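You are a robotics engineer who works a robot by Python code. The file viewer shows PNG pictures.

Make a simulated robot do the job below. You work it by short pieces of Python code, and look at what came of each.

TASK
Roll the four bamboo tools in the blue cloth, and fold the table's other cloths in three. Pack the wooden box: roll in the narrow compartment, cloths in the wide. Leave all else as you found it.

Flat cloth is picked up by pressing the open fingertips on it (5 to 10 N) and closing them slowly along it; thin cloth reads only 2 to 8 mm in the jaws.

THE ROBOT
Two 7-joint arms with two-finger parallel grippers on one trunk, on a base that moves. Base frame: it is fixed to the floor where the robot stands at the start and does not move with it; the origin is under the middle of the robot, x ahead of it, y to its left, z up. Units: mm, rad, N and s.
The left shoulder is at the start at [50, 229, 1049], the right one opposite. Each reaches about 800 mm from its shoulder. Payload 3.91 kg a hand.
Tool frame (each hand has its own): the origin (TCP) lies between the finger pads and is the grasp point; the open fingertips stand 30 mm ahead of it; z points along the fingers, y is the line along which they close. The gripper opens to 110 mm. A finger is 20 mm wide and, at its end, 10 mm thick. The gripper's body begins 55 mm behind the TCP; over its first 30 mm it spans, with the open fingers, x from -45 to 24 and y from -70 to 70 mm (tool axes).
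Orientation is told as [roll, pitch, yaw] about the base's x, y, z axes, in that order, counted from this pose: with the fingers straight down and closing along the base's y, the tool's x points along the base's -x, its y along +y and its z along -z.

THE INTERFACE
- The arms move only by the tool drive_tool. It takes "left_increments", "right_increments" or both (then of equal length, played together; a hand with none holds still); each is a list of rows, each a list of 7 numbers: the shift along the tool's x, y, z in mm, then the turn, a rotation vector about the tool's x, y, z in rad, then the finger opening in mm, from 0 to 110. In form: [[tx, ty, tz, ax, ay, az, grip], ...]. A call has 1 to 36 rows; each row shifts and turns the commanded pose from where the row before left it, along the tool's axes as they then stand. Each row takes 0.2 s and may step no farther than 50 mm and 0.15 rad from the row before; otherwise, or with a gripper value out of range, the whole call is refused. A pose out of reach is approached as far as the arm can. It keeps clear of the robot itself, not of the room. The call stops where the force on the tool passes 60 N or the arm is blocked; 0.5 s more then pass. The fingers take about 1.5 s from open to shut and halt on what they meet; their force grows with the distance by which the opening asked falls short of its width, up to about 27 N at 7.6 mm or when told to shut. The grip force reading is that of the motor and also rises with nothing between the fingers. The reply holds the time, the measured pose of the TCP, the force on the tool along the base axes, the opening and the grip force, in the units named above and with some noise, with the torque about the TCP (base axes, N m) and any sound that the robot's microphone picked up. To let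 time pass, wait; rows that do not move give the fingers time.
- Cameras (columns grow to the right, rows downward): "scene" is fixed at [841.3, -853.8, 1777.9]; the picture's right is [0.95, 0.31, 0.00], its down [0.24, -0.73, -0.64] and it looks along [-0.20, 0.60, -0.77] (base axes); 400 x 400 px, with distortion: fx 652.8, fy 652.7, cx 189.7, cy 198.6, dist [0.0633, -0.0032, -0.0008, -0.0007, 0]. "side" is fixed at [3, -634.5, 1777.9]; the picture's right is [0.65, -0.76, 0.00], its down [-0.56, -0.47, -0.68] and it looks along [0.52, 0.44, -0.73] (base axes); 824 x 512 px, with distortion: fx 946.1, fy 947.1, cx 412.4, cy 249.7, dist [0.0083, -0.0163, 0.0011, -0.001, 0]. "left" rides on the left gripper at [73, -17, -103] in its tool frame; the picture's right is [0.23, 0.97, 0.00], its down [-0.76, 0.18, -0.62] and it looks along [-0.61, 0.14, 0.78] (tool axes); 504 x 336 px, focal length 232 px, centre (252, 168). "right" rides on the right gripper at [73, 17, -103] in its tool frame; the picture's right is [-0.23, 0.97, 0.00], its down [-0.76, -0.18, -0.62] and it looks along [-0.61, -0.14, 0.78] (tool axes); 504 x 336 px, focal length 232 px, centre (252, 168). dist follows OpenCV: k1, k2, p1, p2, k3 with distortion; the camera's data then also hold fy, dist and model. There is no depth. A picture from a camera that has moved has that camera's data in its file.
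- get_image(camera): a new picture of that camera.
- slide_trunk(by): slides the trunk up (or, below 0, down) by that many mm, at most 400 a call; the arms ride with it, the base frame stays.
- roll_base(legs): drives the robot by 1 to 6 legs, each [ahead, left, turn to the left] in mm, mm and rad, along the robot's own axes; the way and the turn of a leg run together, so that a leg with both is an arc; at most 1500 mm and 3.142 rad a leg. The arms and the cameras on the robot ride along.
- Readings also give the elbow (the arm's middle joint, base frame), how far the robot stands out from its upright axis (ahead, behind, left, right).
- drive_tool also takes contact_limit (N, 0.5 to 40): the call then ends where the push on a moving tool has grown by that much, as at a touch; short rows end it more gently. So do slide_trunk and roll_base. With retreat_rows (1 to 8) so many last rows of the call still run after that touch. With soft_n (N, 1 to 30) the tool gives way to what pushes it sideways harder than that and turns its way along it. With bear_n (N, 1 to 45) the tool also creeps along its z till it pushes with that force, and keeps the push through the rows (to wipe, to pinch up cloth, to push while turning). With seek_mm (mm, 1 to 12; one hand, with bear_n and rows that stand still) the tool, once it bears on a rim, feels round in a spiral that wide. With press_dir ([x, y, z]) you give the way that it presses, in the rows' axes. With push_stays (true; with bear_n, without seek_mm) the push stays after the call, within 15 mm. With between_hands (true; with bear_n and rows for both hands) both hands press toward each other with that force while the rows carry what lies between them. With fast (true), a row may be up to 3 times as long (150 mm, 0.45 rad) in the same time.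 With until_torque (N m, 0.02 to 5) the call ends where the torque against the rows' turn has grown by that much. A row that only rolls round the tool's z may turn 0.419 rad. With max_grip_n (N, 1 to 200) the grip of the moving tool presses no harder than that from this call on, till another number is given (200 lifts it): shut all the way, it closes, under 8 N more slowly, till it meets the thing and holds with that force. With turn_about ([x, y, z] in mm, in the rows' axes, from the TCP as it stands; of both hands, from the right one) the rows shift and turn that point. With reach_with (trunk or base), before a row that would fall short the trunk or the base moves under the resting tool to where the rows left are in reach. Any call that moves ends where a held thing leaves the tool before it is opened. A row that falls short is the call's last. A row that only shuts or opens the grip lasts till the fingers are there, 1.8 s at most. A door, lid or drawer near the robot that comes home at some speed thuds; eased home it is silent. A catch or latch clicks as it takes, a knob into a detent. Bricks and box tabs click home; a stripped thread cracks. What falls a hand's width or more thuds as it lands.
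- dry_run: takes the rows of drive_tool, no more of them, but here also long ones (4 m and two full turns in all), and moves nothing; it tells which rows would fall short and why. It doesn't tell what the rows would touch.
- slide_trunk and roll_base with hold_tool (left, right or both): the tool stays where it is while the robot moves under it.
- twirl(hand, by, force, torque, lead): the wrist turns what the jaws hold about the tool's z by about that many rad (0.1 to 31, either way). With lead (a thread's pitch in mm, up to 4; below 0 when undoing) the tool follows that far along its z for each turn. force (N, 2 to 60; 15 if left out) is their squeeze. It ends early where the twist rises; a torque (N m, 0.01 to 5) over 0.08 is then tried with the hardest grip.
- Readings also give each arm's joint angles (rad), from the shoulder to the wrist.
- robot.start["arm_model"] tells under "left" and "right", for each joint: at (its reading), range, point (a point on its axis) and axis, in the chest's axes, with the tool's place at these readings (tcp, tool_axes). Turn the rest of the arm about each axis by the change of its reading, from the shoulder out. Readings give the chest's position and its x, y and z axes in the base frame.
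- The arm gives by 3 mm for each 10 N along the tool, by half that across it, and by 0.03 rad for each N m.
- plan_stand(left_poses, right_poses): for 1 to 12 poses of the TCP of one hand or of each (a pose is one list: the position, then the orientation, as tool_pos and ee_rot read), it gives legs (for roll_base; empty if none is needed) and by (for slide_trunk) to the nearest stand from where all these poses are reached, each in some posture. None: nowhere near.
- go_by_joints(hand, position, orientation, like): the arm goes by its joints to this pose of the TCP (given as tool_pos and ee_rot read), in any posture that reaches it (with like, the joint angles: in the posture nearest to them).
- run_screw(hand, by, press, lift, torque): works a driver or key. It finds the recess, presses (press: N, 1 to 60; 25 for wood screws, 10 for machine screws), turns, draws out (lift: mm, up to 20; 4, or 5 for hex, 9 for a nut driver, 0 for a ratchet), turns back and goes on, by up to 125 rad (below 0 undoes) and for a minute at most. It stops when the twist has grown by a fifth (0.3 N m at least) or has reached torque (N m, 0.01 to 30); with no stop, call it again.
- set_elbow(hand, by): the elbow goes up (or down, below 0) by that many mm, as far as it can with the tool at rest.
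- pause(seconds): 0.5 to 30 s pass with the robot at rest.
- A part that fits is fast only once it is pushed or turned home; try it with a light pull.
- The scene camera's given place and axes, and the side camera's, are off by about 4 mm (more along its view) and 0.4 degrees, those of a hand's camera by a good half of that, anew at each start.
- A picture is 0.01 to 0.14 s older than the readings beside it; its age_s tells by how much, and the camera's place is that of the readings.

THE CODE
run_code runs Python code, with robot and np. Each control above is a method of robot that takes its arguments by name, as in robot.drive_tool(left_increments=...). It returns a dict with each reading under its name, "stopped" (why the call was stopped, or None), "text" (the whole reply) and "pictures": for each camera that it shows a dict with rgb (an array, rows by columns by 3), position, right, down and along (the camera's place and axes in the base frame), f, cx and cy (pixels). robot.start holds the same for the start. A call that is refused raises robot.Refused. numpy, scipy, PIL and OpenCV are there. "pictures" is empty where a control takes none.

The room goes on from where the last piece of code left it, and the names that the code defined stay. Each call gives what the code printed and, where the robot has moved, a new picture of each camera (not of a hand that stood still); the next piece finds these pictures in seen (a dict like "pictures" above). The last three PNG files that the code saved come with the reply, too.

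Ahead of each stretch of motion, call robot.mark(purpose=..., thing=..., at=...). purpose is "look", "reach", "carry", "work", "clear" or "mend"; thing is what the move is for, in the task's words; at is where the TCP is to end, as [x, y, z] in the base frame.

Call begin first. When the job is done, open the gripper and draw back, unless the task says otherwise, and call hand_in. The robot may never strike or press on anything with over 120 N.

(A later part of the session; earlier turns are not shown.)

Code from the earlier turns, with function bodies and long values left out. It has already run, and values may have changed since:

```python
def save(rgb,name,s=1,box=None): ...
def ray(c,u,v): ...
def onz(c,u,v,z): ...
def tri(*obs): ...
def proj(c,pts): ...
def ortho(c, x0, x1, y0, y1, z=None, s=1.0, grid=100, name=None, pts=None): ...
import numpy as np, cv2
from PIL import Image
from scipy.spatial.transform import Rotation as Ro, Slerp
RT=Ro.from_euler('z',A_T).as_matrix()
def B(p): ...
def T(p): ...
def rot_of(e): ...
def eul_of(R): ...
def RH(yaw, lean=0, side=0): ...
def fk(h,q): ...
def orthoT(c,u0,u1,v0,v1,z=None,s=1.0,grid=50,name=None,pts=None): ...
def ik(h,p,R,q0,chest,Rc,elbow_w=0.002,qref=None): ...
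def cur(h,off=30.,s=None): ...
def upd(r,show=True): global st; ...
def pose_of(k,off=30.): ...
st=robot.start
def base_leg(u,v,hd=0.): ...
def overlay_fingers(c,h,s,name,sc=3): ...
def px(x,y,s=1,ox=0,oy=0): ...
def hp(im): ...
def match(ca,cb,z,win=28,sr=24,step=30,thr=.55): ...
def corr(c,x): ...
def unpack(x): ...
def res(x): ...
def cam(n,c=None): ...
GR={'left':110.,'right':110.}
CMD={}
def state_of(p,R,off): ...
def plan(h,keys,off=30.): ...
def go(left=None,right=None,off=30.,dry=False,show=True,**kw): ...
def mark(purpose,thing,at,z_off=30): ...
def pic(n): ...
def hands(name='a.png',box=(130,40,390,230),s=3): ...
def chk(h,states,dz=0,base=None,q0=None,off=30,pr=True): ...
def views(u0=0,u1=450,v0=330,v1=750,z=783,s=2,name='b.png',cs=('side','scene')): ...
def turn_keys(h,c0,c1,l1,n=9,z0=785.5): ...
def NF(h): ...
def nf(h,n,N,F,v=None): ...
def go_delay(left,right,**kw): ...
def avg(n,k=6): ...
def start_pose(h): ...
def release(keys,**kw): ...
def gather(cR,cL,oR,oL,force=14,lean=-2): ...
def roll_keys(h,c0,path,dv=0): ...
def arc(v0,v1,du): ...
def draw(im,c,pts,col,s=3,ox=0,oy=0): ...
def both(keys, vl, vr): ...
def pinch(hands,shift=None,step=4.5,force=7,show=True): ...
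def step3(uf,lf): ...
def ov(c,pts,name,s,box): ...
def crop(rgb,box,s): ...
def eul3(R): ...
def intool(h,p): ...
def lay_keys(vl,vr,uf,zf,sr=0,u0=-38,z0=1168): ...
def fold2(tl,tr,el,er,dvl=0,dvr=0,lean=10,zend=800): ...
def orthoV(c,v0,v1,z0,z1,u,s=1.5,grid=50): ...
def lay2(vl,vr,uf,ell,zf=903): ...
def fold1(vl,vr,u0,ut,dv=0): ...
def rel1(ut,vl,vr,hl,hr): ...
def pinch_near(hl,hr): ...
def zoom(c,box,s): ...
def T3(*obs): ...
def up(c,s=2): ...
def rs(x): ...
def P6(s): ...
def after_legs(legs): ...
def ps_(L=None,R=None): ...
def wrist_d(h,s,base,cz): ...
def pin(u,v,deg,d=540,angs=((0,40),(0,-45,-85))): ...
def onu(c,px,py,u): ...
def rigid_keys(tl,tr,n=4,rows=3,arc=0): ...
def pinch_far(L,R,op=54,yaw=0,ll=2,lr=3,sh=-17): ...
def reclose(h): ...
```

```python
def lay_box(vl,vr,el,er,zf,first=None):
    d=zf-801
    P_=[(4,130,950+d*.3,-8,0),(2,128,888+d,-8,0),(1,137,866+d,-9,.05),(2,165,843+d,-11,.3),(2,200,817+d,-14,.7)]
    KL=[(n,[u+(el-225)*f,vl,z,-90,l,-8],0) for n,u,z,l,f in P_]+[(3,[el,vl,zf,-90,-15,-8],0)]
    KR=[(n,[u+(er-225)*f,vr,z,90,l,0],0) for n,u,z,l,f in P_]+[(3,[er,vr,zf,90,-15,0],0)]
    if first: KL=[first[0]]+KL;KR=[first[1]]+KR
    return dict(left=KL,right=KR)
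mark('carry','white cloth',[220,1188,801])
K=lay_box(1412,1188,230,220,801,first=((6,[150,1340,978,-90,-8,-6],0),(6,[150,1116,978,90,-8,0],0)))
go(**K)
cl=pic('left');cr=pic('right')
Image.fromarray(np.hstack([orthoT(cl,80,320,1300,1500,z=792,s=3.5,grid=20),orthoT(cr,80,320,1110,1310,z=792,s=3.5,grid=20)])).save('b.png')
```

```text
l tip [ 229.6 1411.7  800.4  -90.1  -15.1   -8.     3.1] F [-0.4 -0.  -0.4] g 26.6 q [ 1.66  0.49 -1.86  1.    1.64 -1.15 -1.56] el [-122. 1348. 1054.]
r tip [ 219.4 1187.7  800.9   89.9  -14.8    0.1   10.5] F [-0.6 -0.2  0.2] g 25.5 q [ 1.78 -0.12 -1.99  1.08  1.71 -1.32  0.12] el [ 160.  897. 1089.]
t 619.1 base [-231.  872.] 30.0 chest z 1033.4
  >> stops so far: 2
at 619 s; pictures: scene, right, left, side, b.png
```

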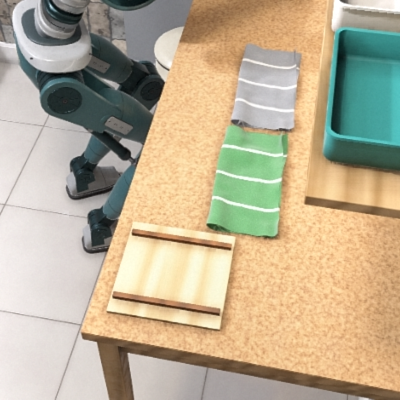

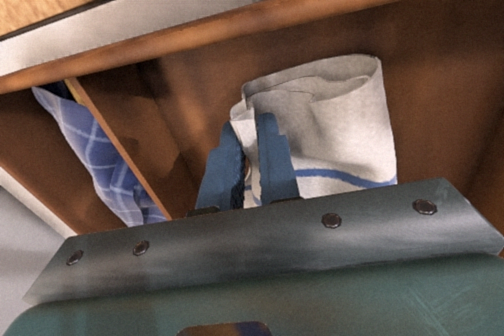

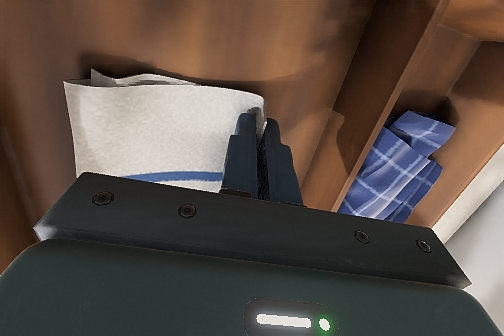

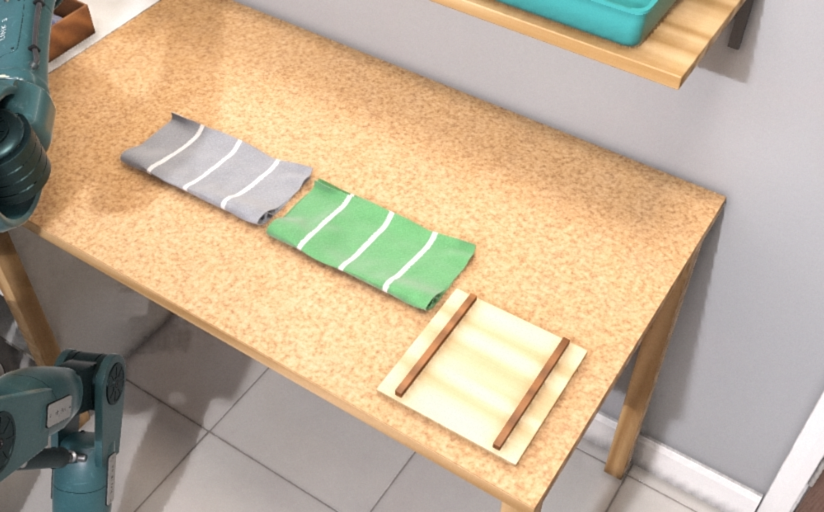

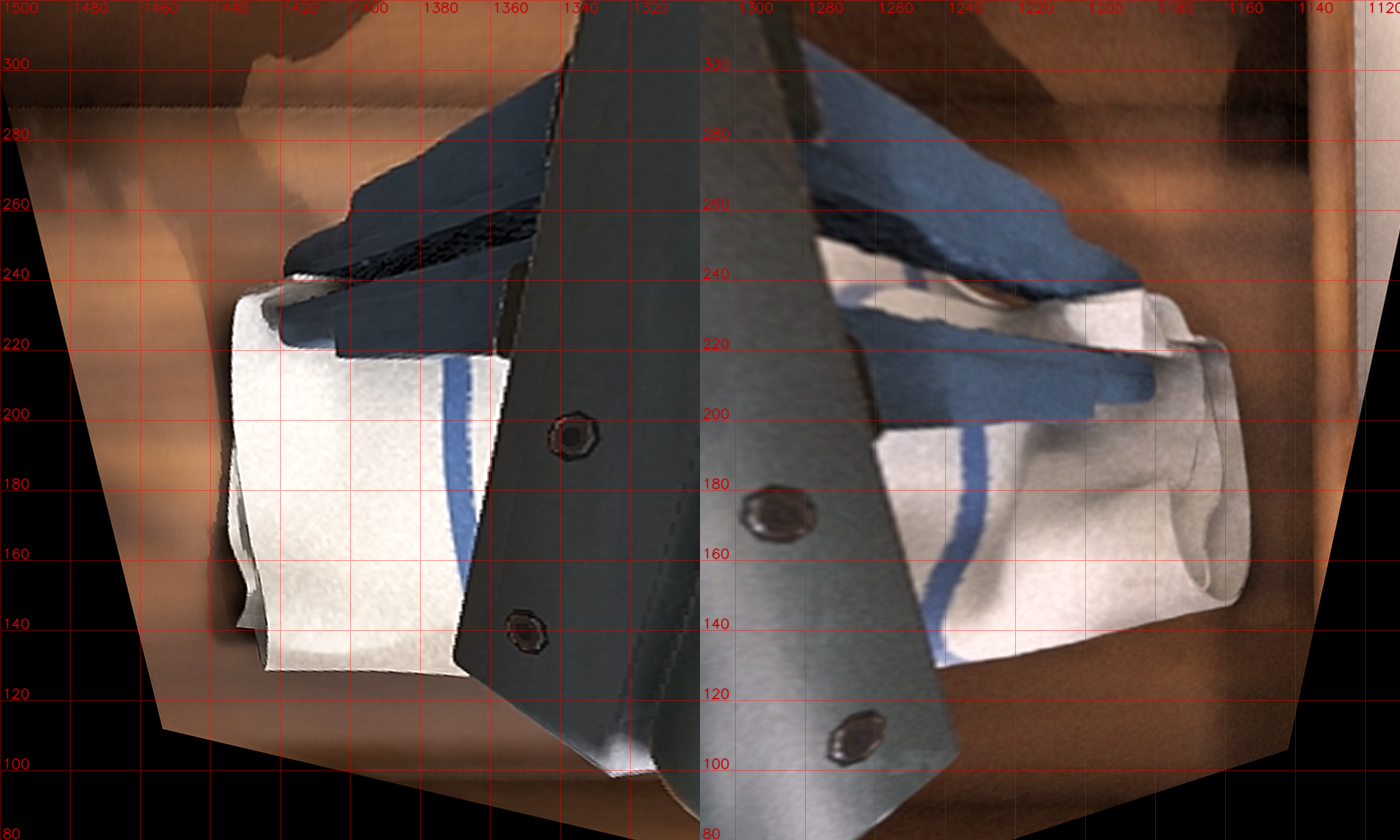

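```python
mark('clear','white cloth',[240,1188,805])
K={'left':[(4,[245,1412,803,-90,-12,-8],40)],'right':[(4,[239,1188,803,90,-10,0],52)]}
release(K)
hands('a.png',box=(130,20,420,230),s=3)
```

```text
l tip [ 245.1 1411.7  803.2  -90.1  -12.    -8.    40.1] F [-0.5 -0.3 -0.8] g 0.0 q [ 1.64  0.38 -1.84  0.8   1.67 -1.22 -1.65] el [ -94. 1325. 1050.]
r tip [ 239.4 1188.   802.1   89.8  -10.     0.2   52.1] F [-0.4 -0.2 -0.7] g 0.0 q [ 1.74 -0.11 -1.95  0.95  1.76 -1.35 -0.02] el [ 164.  895. 1076.]
t 620.5 base [-231.  872.] 30.0 chest z 1033.4
  >> stops so far: 2
at 621 s; pictures: scene, right, left, side, a.png
```

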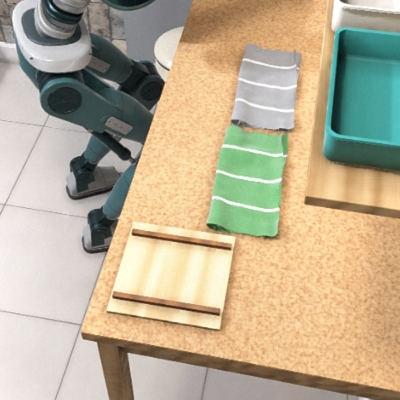

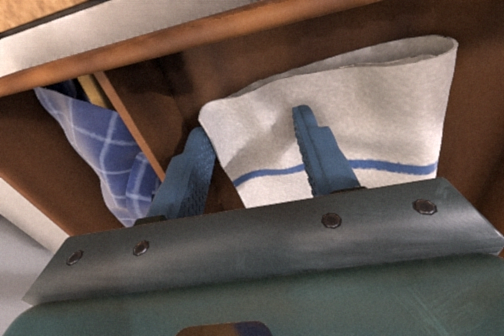

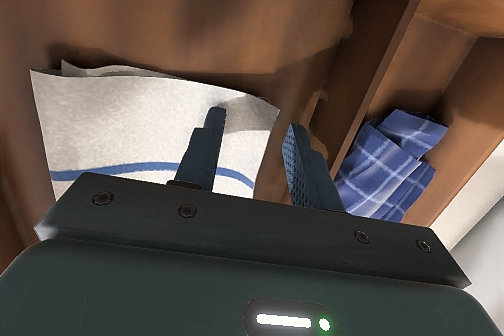

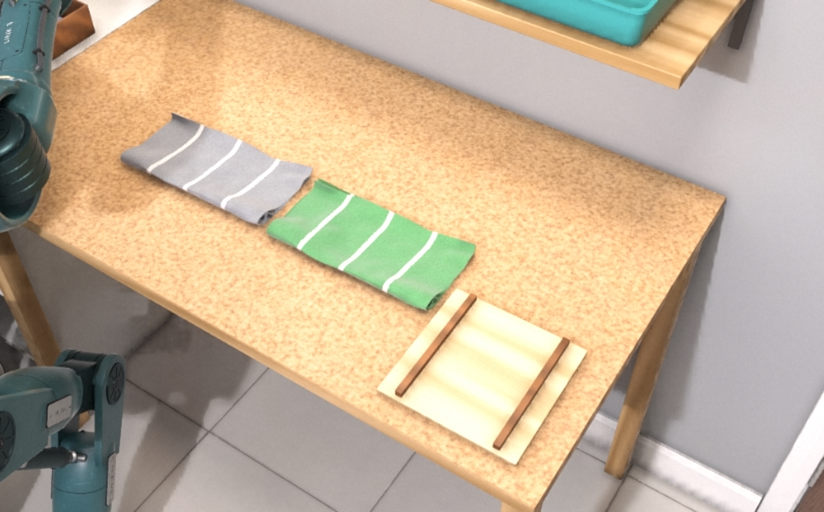

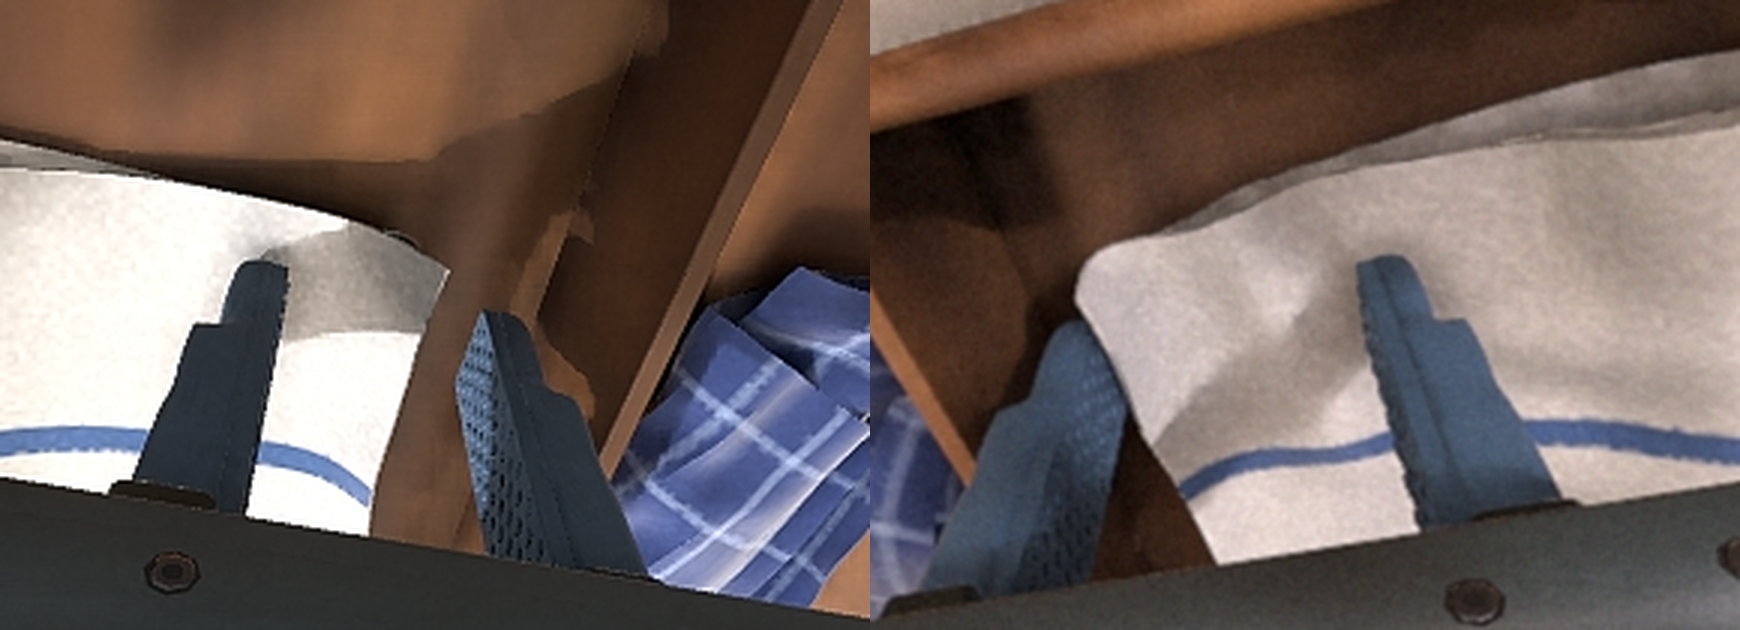

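```python
mark('clear','white cloth',[225,1170,900])
go(left=[(2,[243,1411,835,-90,-11,-7],44),(3,[232,1385,905,-90,-8,-4],54)],right=[(2,[240,1188,835,90,-9,0],54),(3,[232,1165,900,90,-5,0],54)])
cl=pic('left');cr=pic('right')
Image.fromarray(np.vstack([orthoT(c,80,420,1110,1520,z=795,s=2,grid=20) for c in (cl,cr)])).save('b.png')
```

```text
l tip [ 232.7 1384.9  905.1  -89.9   -7.7   -3.9   54.2] F [-0.7 -0.6 -0.8] g 0.0 q [ 1.8   0.34 -1.77  0.76  1.75 -1.5  -1.68] el [ -92. 1315. 1097.]
r tip [ 231.5 1164.8  900.3   90.1   -5.2    0.1   55. ] F [-0.2  0.1 -0.7] g 0.0 q [ 1.89 -0.02 -1.84  1.01  1.9  -1.51 -0.07] el [ 171.  867. 1127.]
t 622.2 base [-231.  872.] 30.0 chest z 1034.0
  >> stops so far: 2
at 622 s; pictures: scene, right, left, side, b.png
```

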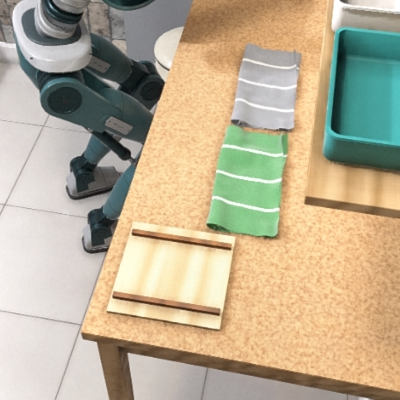

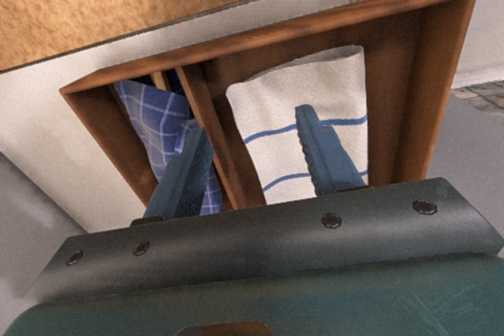

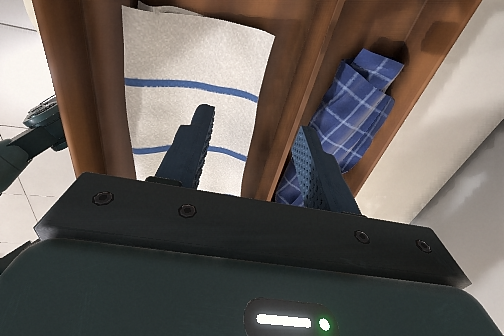

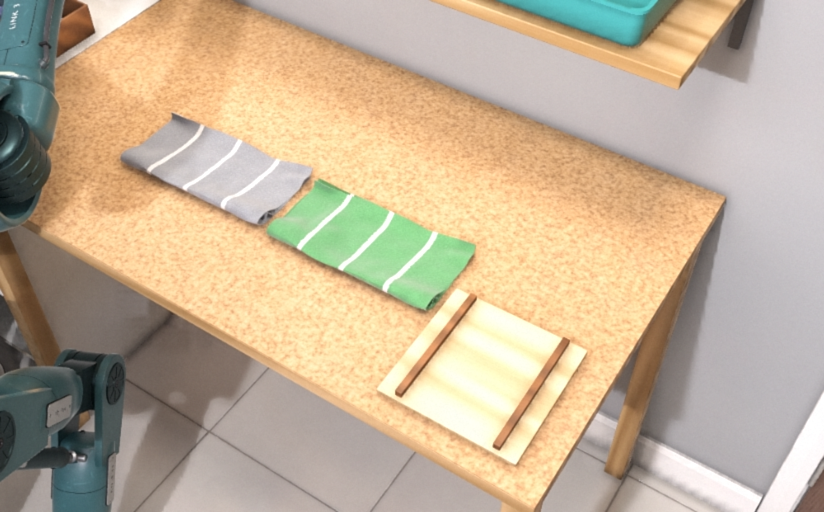

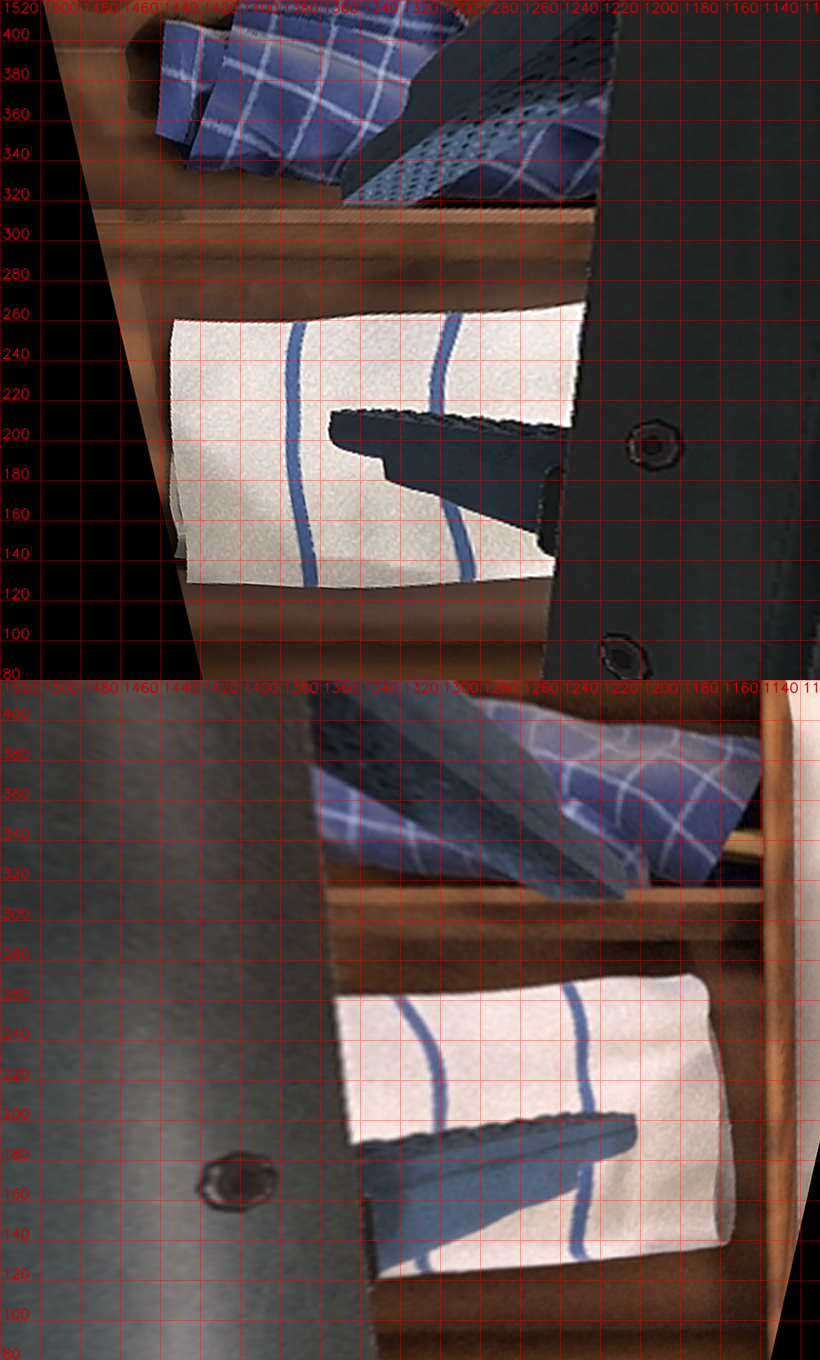

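```python
def pre(s,base_now,base_then):
    # pose s (table frame) as it must stand now so that it is s after the base move
    d=np.radians(base_now[2]-base_then[2]);c_,s_=np.cos(d),np.sin(d)
    q=np.array(s[:2])-base_then[:2]
    Rz=Ro.from_euler('z',d).as_matrix()
    e=eul3(RT@Rz@RT.T@RH(*s[3:6]))
    return [base_now[0]+c_*q[0]-s_*q[1],base_now[1]+s_*q[0]+c_*q[1],s[2],*map(float,e)]
print(eul3(RH(-90,5,3)))
bn=(-231,872,30);bt=(-231,872,10)
L=pre([288,804,845,-90,0,4],bn,bt);R_=pre([288,574,845,90,3,0],bn,bt)
print(np.round(L,1),np.round(R_,1))
print(wrist_d('left',[290,803,786,-90,2,4],bt,1034),wrist_d('right',[240,1185,812,90,-15,-12],bt,1034),wrist_d('left',[245,1412,812,-90,-15,-8],bt,1034))
KL=[(6,[260,1120,900,-78,-3,0],54),(4,L,54)];KR=[(6,[310,895,890,102,0,0],54),(4,R_,54)]
go(left=KL,right=KR,dry=True)
```

```text
[np.float64(-90.0), np.float64(4.999999999999995), np.float64(2.9999999999999916)]
[280.  985.6 845.  -70.   -1.4   3.8] [358.6 769.5 845.  110.    2.8   1. ]
594.3364716746854 583.9703499178814 494.0353773429825
14 rows, max step 44.7 0.037
every row is in reach
at 622 s; pictures: scene, side
```

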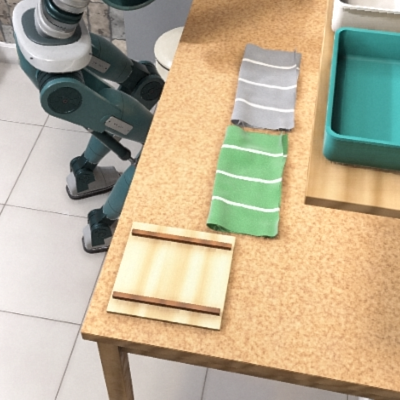

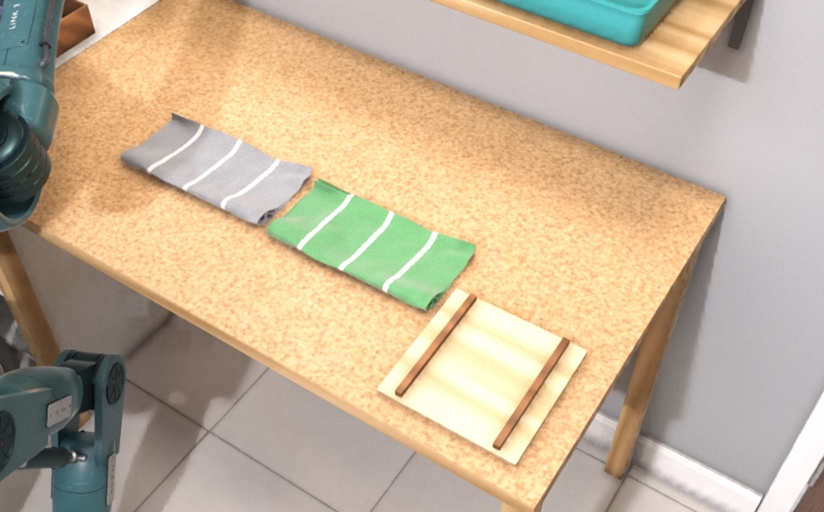

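```python
bt=(-231,872,9)
L=pre([288,804,845,-90,0,4],bn,bt);R_=pre([288,574,845,90,3,0],bn,bt)
mark('reach','gray cloth',[288,574,845])
go(left=[(6,[255,1120,895,-78,-4,0],54),(4,L,54)],right=[(6,[290,900,868,102,-1,0],54),(4,R_,54)])
upd(robot.roll_base(legs=[[0,0,float(np.radians(-21))]]));CMD.clear()
cl=avg('left',3);cr=avg('right',3)
Image.fromarray(np.hstack([orthoT(cl,150,360,700,860,z=788,s=4,grid=20),orthoT(cr,150,360,510,670,z=788,s=4,grid=20)])).save('b.png')
```

```text
l tip [277.3 994.4 843.9 -68.9  -1.3   3.4  54.2] F [-0.5 -0.  -0.7] g 0.0 q [ 1.73 -0.31 -1.77  0.76  1.9  -1.46 -0.68] el [   3. 1140. 1075.]
r tip [360.4 779.4 845.1 111.2   3.    1.1  55. ] F [-0.2 -0.3 -0.9] g 0.0 q [ 1.96  1.09 -1.99  1.6   1.78 -1.53 -0.95] el [ 192.  544. 1086.]
t 625.3 base [-231.  872.] 30.0 chest z 1032.8
  >> stops so far: 2
l tip [287.3 803.6 844.2 -90.1   0.    3.6  54.2] F [-0.7 -0.  -0.5] g 0.0 q [ 1.73 -0.31 -1.77  0.76  1.9  -1.46 -0.68] el [  83. 1039. 1075.]
r tip [287.5 573.1 845.1  90.1   3.1   0.   55. ] F [-0.7  0.1 -0.6] g 0.0 q [ 1.96  1.09 -1.99  1.6   1.78 -1.53 -0.95] el [  45.  414. 1086.]
t 626.9 base [-231.  869.] 9.0 chest z 1032.8
  >> stops so far: 2
at 627 s; pictures: scene, right, left, side, b.png
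```

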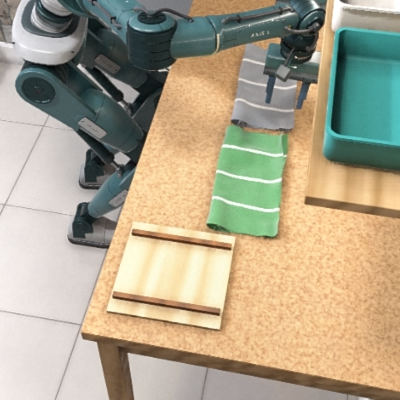

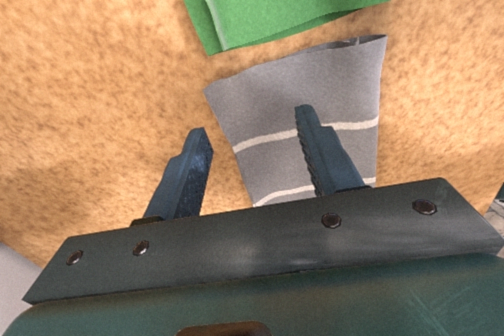

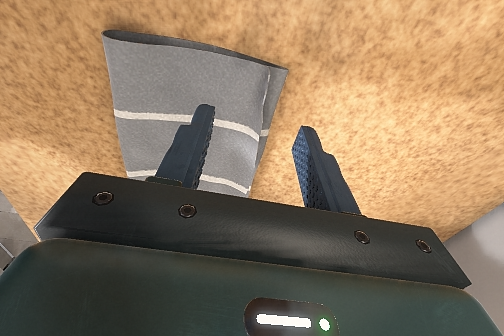

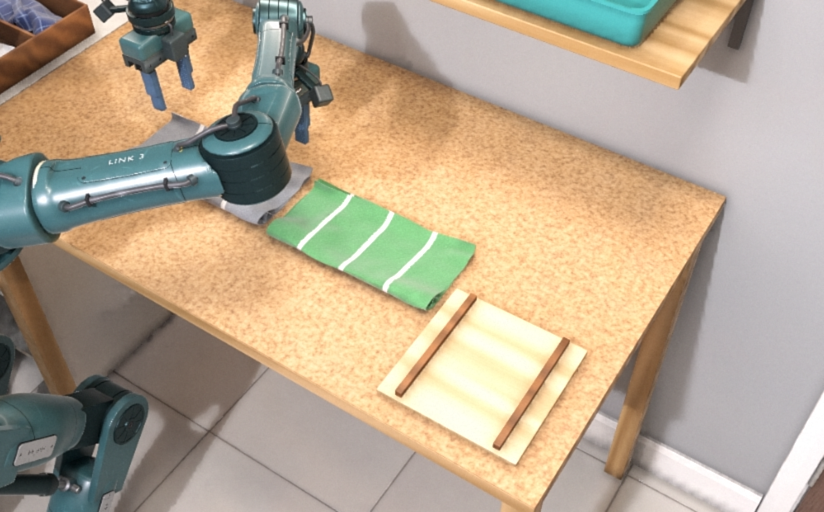

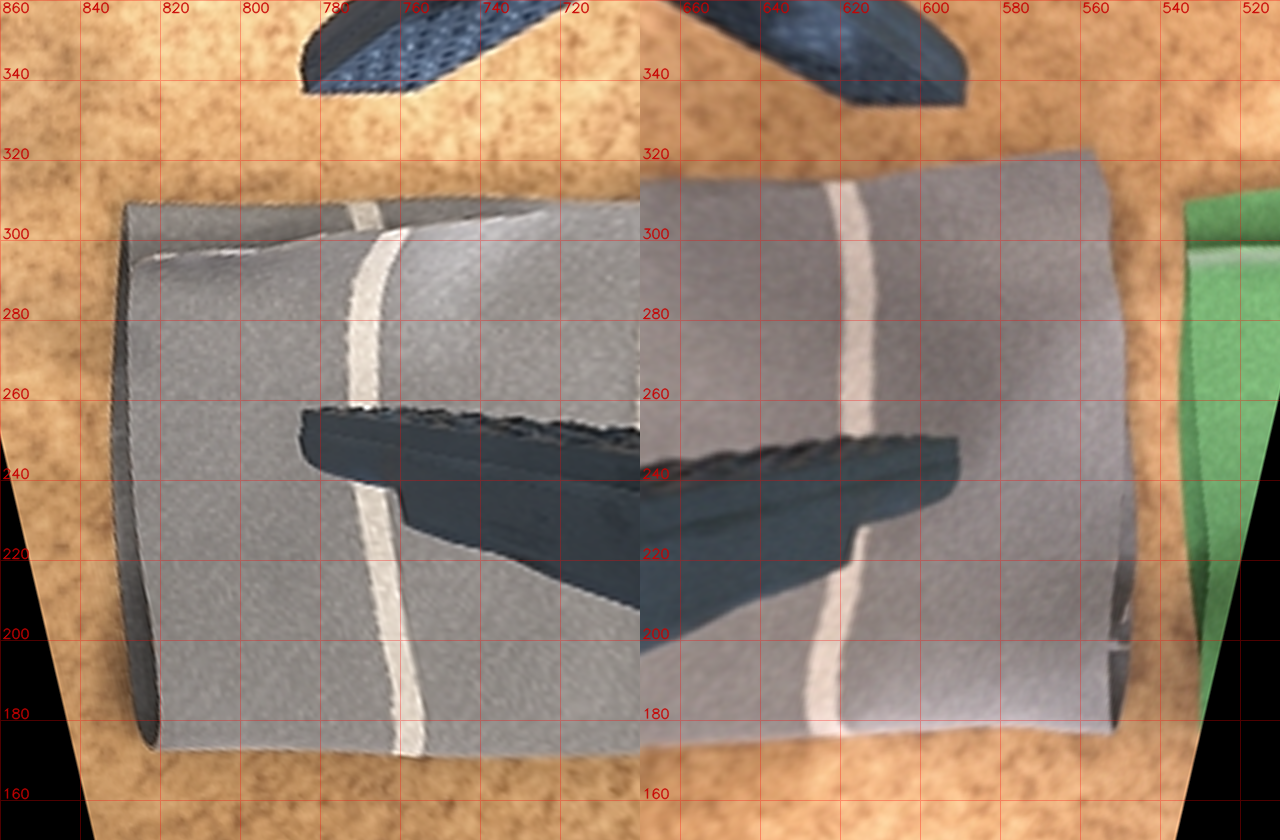

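```python
def pinch_far(L,R,op=54,ll=3,lr=3,sl=0,sh=-17):
    go(left=[(4,[*L,799,-90,ll,sl],op)],right=[(4,[*R,799,90,lr,0],op)],show=False)
    go(left=[(1,[*L,791,-90,ll,sl],op),(3,None,op)],right=[(1,[*R,791,90,lr,0],op),(3,None,op)],bear_n=7)
    pinch(['left','right'],shift={'left':(sh,0),'right':(sh,0)},step=5.5)
    for h in ('left','right'):
        if st[h+'_gripper_force']<12 and st[h+'_opening']>5.5: reclose(h)
    return all(2<st[h+'_opening']<20 and st[h+'_gripper_force']>12 for h in ('left','right'))
print(wrist_d('left',[288,804,786,-90,3,3],(-231,869,9),1033))
mark('reach','gray cloth',[295,578,786])
ok=pinch_far((288,804),(295,578),54,3,3,3)
print(ok)
if ok:
    mark('carry','gray cloth',[258,580,828])
    go(left=[(4,[254,805,828,-90,-2,1],0)],right=[(4,[258,580,828,90,-2,0],0)])
hands('a.png',box=(130,30,390,230),s=3)
```

```text
592.1449005353246
l tip [287.5 804.1 784.  -90.2   2.6   3.1  54.2] F [-0.3  0.2 10. ] g 0.1 q [ 1.59 -0.36 -1.8   0.63  1.84 -1.44 -0.75] el [  82. 1022. 1035.]
r tip [294.9 578.6 784.6  90.1   2.5  -0.1  55. ] F [-0.5 -2.2  7.1] g 0.0 q [ 1.82  1.06 -2.    1.58  1.72 -1.39 -0.94] el [  57.  420. 1066.]
t 629.1 base [-231.  869.] 8.9 chest z 1033.3
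  >> stops so far: 2
l tip [271.1 803.3 785.3 -90.1   2.8   3.4   3.8] F [-0.4 -2.3  7.4] g 25.0 q [ 1.61 -0.3  -1.78  0.8   1.83 -1.42 -0.65] el [  88. 1042. 1041.]
r tip [279.3 580.  784.9  90.    2.4  -0.1   8.6] F [2.5 1.3 7.1] g 27.7 q [ 1.83  1.1  -2.    1.66  1.7  -1.4  -0.9 ] el [  46.  411. 1064.]
t 632.0 base [-231.  869.] 8.9 chest z 1033.0
  >> stops so far: 2
True
l tip [253.5 805.1 827.1 -90.   -1.7   1.    3.8] F [-0.6 -0.5 -0.9] g 25.1 q [ 1.72 -0.23 -1.76  1.03  1.8  -1.43 -0.49] el [  89. 1063. 1075.]
r tip [256.9 578.8 826.2  90.1  -2.1  -0.1   6.1] F [-0.5 -0.  -1.1] g 19.9 q [ 1.92  1.22 -1.95  1.84  1.65 -1.46 -0.83] el [  15.  390. 1068.]
t 633.3 base [-231.  869.] 8.9 chest z 1033.1
  >> stops so far: 2
at 634 s; pictures: scene, right, left, side, a.png
```

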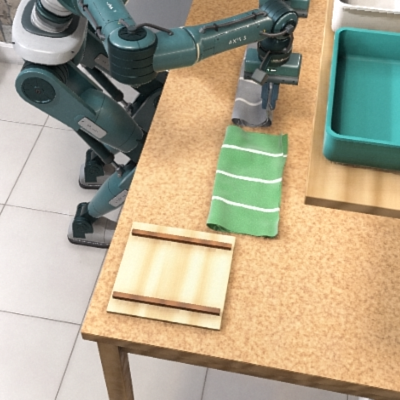

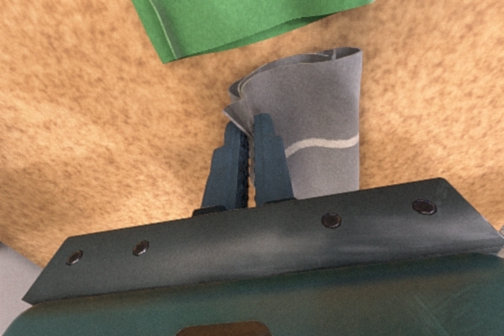

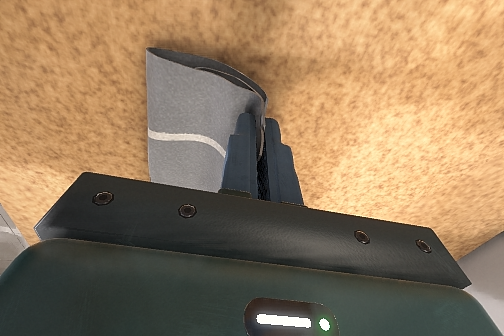

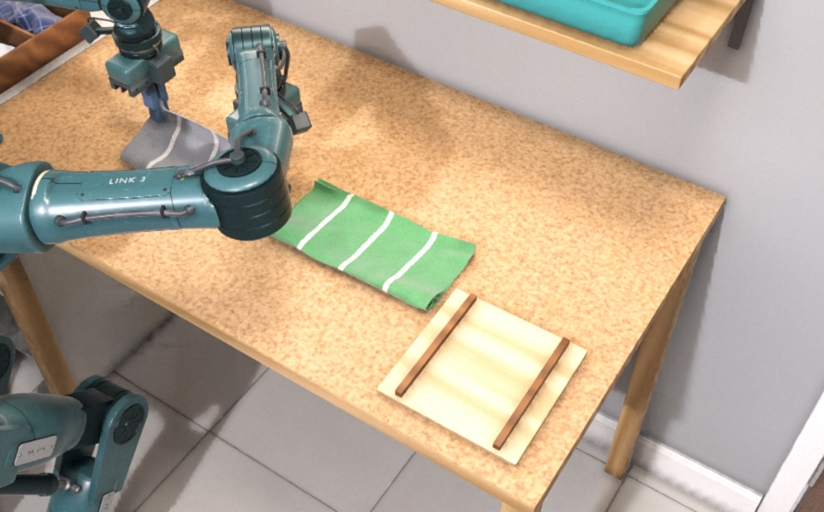

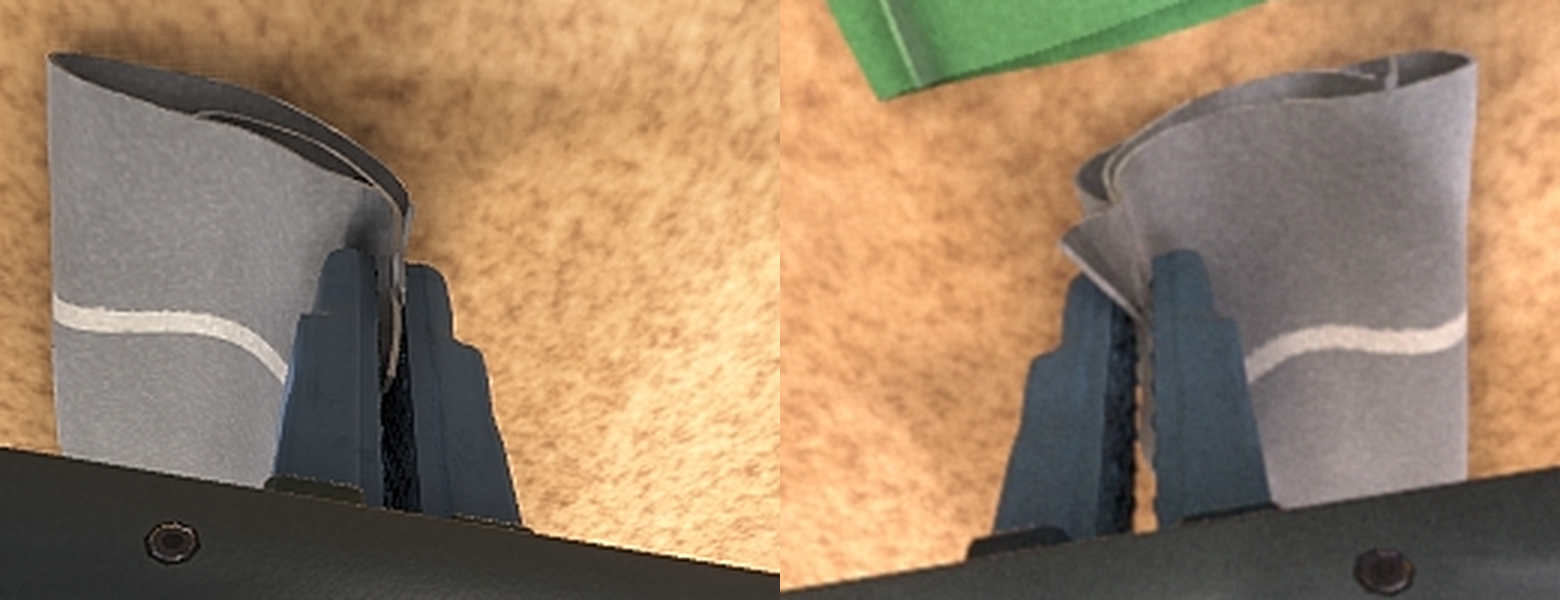

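```python
def lay_box(vl,vr,el,er,zf,sr=0,pre_=None):
    d=zf-801
    P_=[(4,130,950+d*.6,-8,0),(2,128,888+d,-8,0),(1,137,866+d,-9,.05),(2,165,843+d,-11,.3),(2,200,817+d,-14,.7)]
    KL=[(n,[u+(el-225)*f,vl,z,-90,l,-8],0) for n,u,z,l,f in P_]+[(3,[el,vl,zf,-90,-15,-8],0)]
    KR=[(n,[u+(er-225)*f,vr,z,90,l,sr],0) for n,u,z,l,f in P_]+[(3,[er,vr,zf,90,-15,sr],0)]
    if pre_: KL=pre_[0]+KL;KR=pre_[1]+KR
    return dict(left=KL,right=KR)
mark('carry','gray cloth',[232,1187,812])
preL=[(2,[208,808,882,-90,-5,0],0),(4,[180,890,975,-90,-8,-2],0),(11,[150,1340,985,-90,-8,-7],0)]
preR=[(2,[212,582,882,90,-5,0],0),(4,[182,665,975,90,-8,-2],0),(11,[150,1116,985,90,-8,-10],0)]
K=lay_box(1410,1187,229,233,812,-12,(preL,preR))
go(**K,dry=True)
```

```text
32 rows, max step 47.3 0.033
right hand would fall short: row 21, 30, 31 (row 21: joint 2 at its end (1 is at the shoulder); short by 14.0 mm and 0.0 rad; no clear posture reaches the last pose from here; it does with the base 0.0 mm ahead and 100.0 to the left; it does with the tool turned by [0.209, -0.157, 0.017] rad about the base axes; with reach_with the robot looks for a place from which the rows are in reach)
at 634 s; pictures: scene, side
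```

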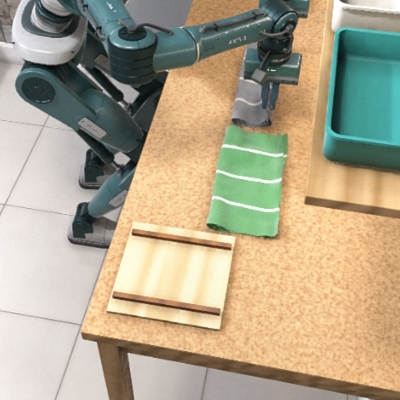

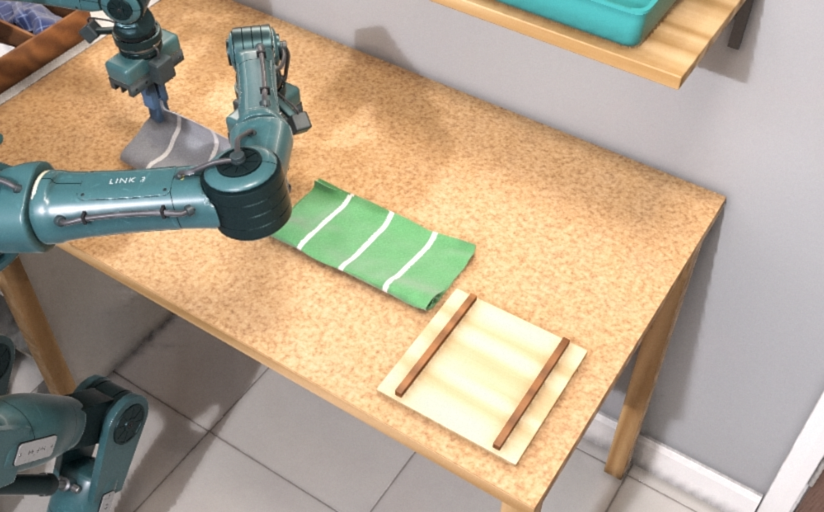

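```python
mark('carry','gray cloth',[232,1187,812])
go(left=[(2,[208,812,882,-90,-5,0],0),(4,[175,860,978,-90,-8,-2],0)],right=[(2,[212,586,882,90,-5,0],0),(4,[177,635,978,90,-8,0],0)],show=False)
upd(robot.roll_base(legs=[[0,0,float(np.radians(19))]]));CMD.clear()
RK=rigid_keys([150,1340,985,-90,-8,-6],[150,1116,985,90,-8,-2],3,3)
K=lay_box(1410,1187,229,233,812,-3,(RK['left'],RK['right']))
go(**K,dry=True)
hands('a.png',box=(100,0,400,230),s=3)
```

```text
l tip [157.4 989.5 977.4 -71.7  -6.8  -4.4   3.8] F [-0.6 -0.8 -0.8] g 25.1 q [ 2.07  0.03 -1.6   1.52  1.92 -1.59 -0.25] el [ -45. 1216. 1180.]
r tip [232.4 777.7 978.1 108.3  -7.4  -2.5   4.6] F [-0.3 -0.3 -0.9] g 16.5 q [ 2.22  1.21 -1.72  2.11  1.88 -1.78 -0.51] el [ 142.  488. 1107.]
t 636.8 base [-229.  874.] 27.7 chest z 1032.9
  >> stops so far: 2
24 rows, max step 47.3 0.044
every row is in reach
at 637 s; pictures: scene, right, left, side, a.png
```

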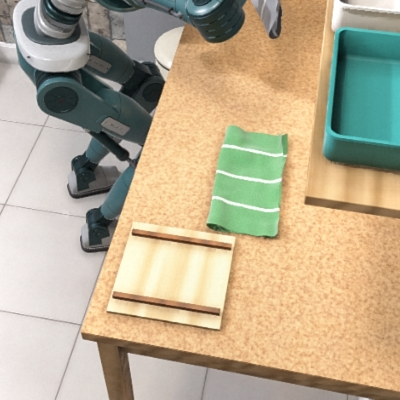

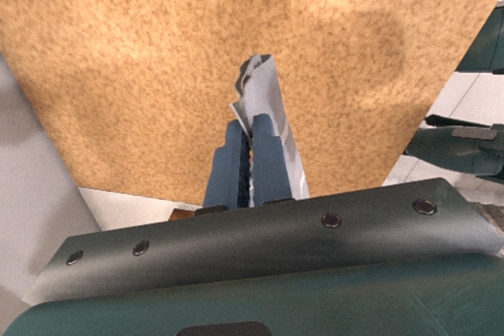

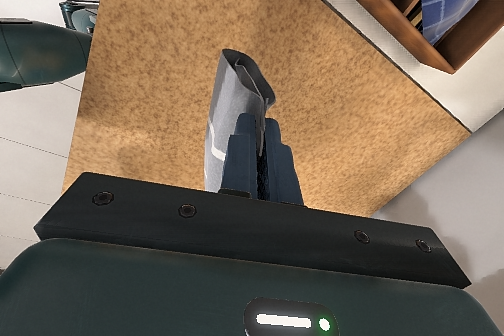

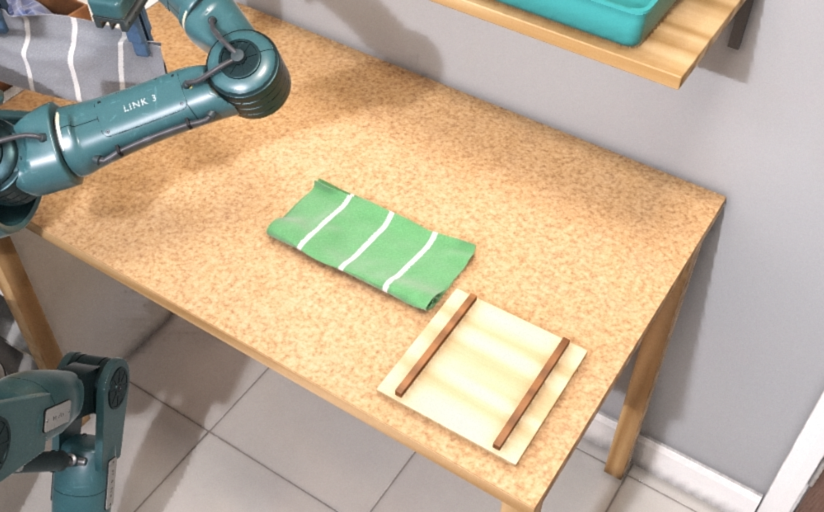

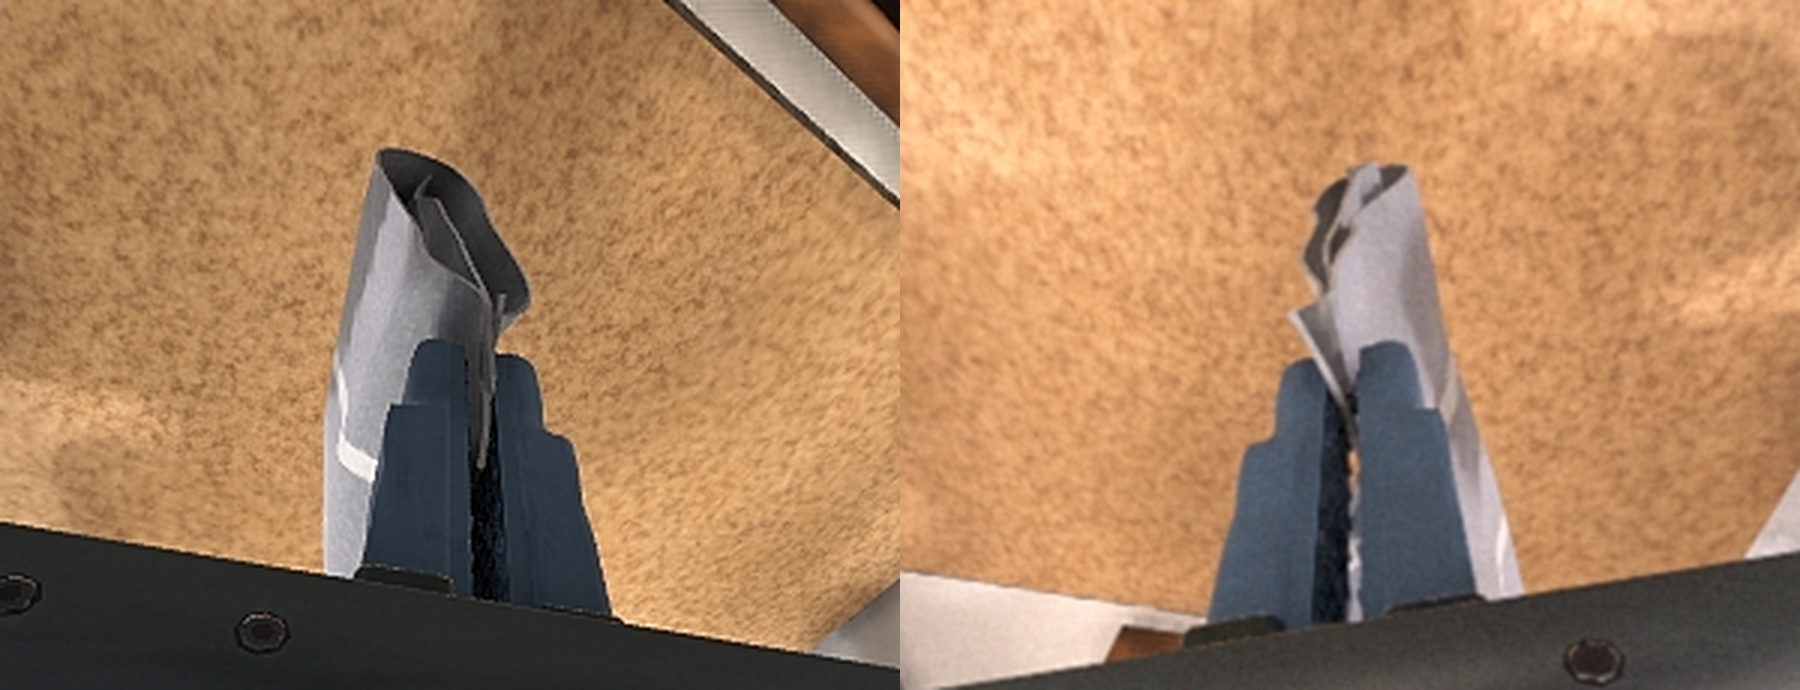

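```python
go(**K)
cl=pic('left');cr=pic('right')
Image.fromarray(np.hstack([orthoT(cl,80,320,1300,1500,z=803,s=3.5,grid=20),orthoT(cr,80,320,1110,1310,z=803,s=3.5,grid=20)])).save('b.png')
```

```text
l tip [ 228.1 1410.3  812.4  -89.7  -15.    -7.9    3.8] F [-0.4 -0.8 -0.8] g 24.8 q [ 1.63  0.6  -1.72  1.09  1.52 -1.23 -1.51] el [-127. 1362. 1046.]
r tip [ 233.2 1187.5  811.9   90.1  -14.9   -3.1    4.6] F [-0.6  0.3 -0.2] g 16.5 q [ 1.79 -0.13 -1.97  1.05  1.71 -1.27  0.06] el [ 158.  883. 1091.]
t 642.7 base [-229.  874.] 27.7 chest z 1033.4
  >> stops so far: 2
at 643 s; pictures: scene, right, left, side, b.png
```

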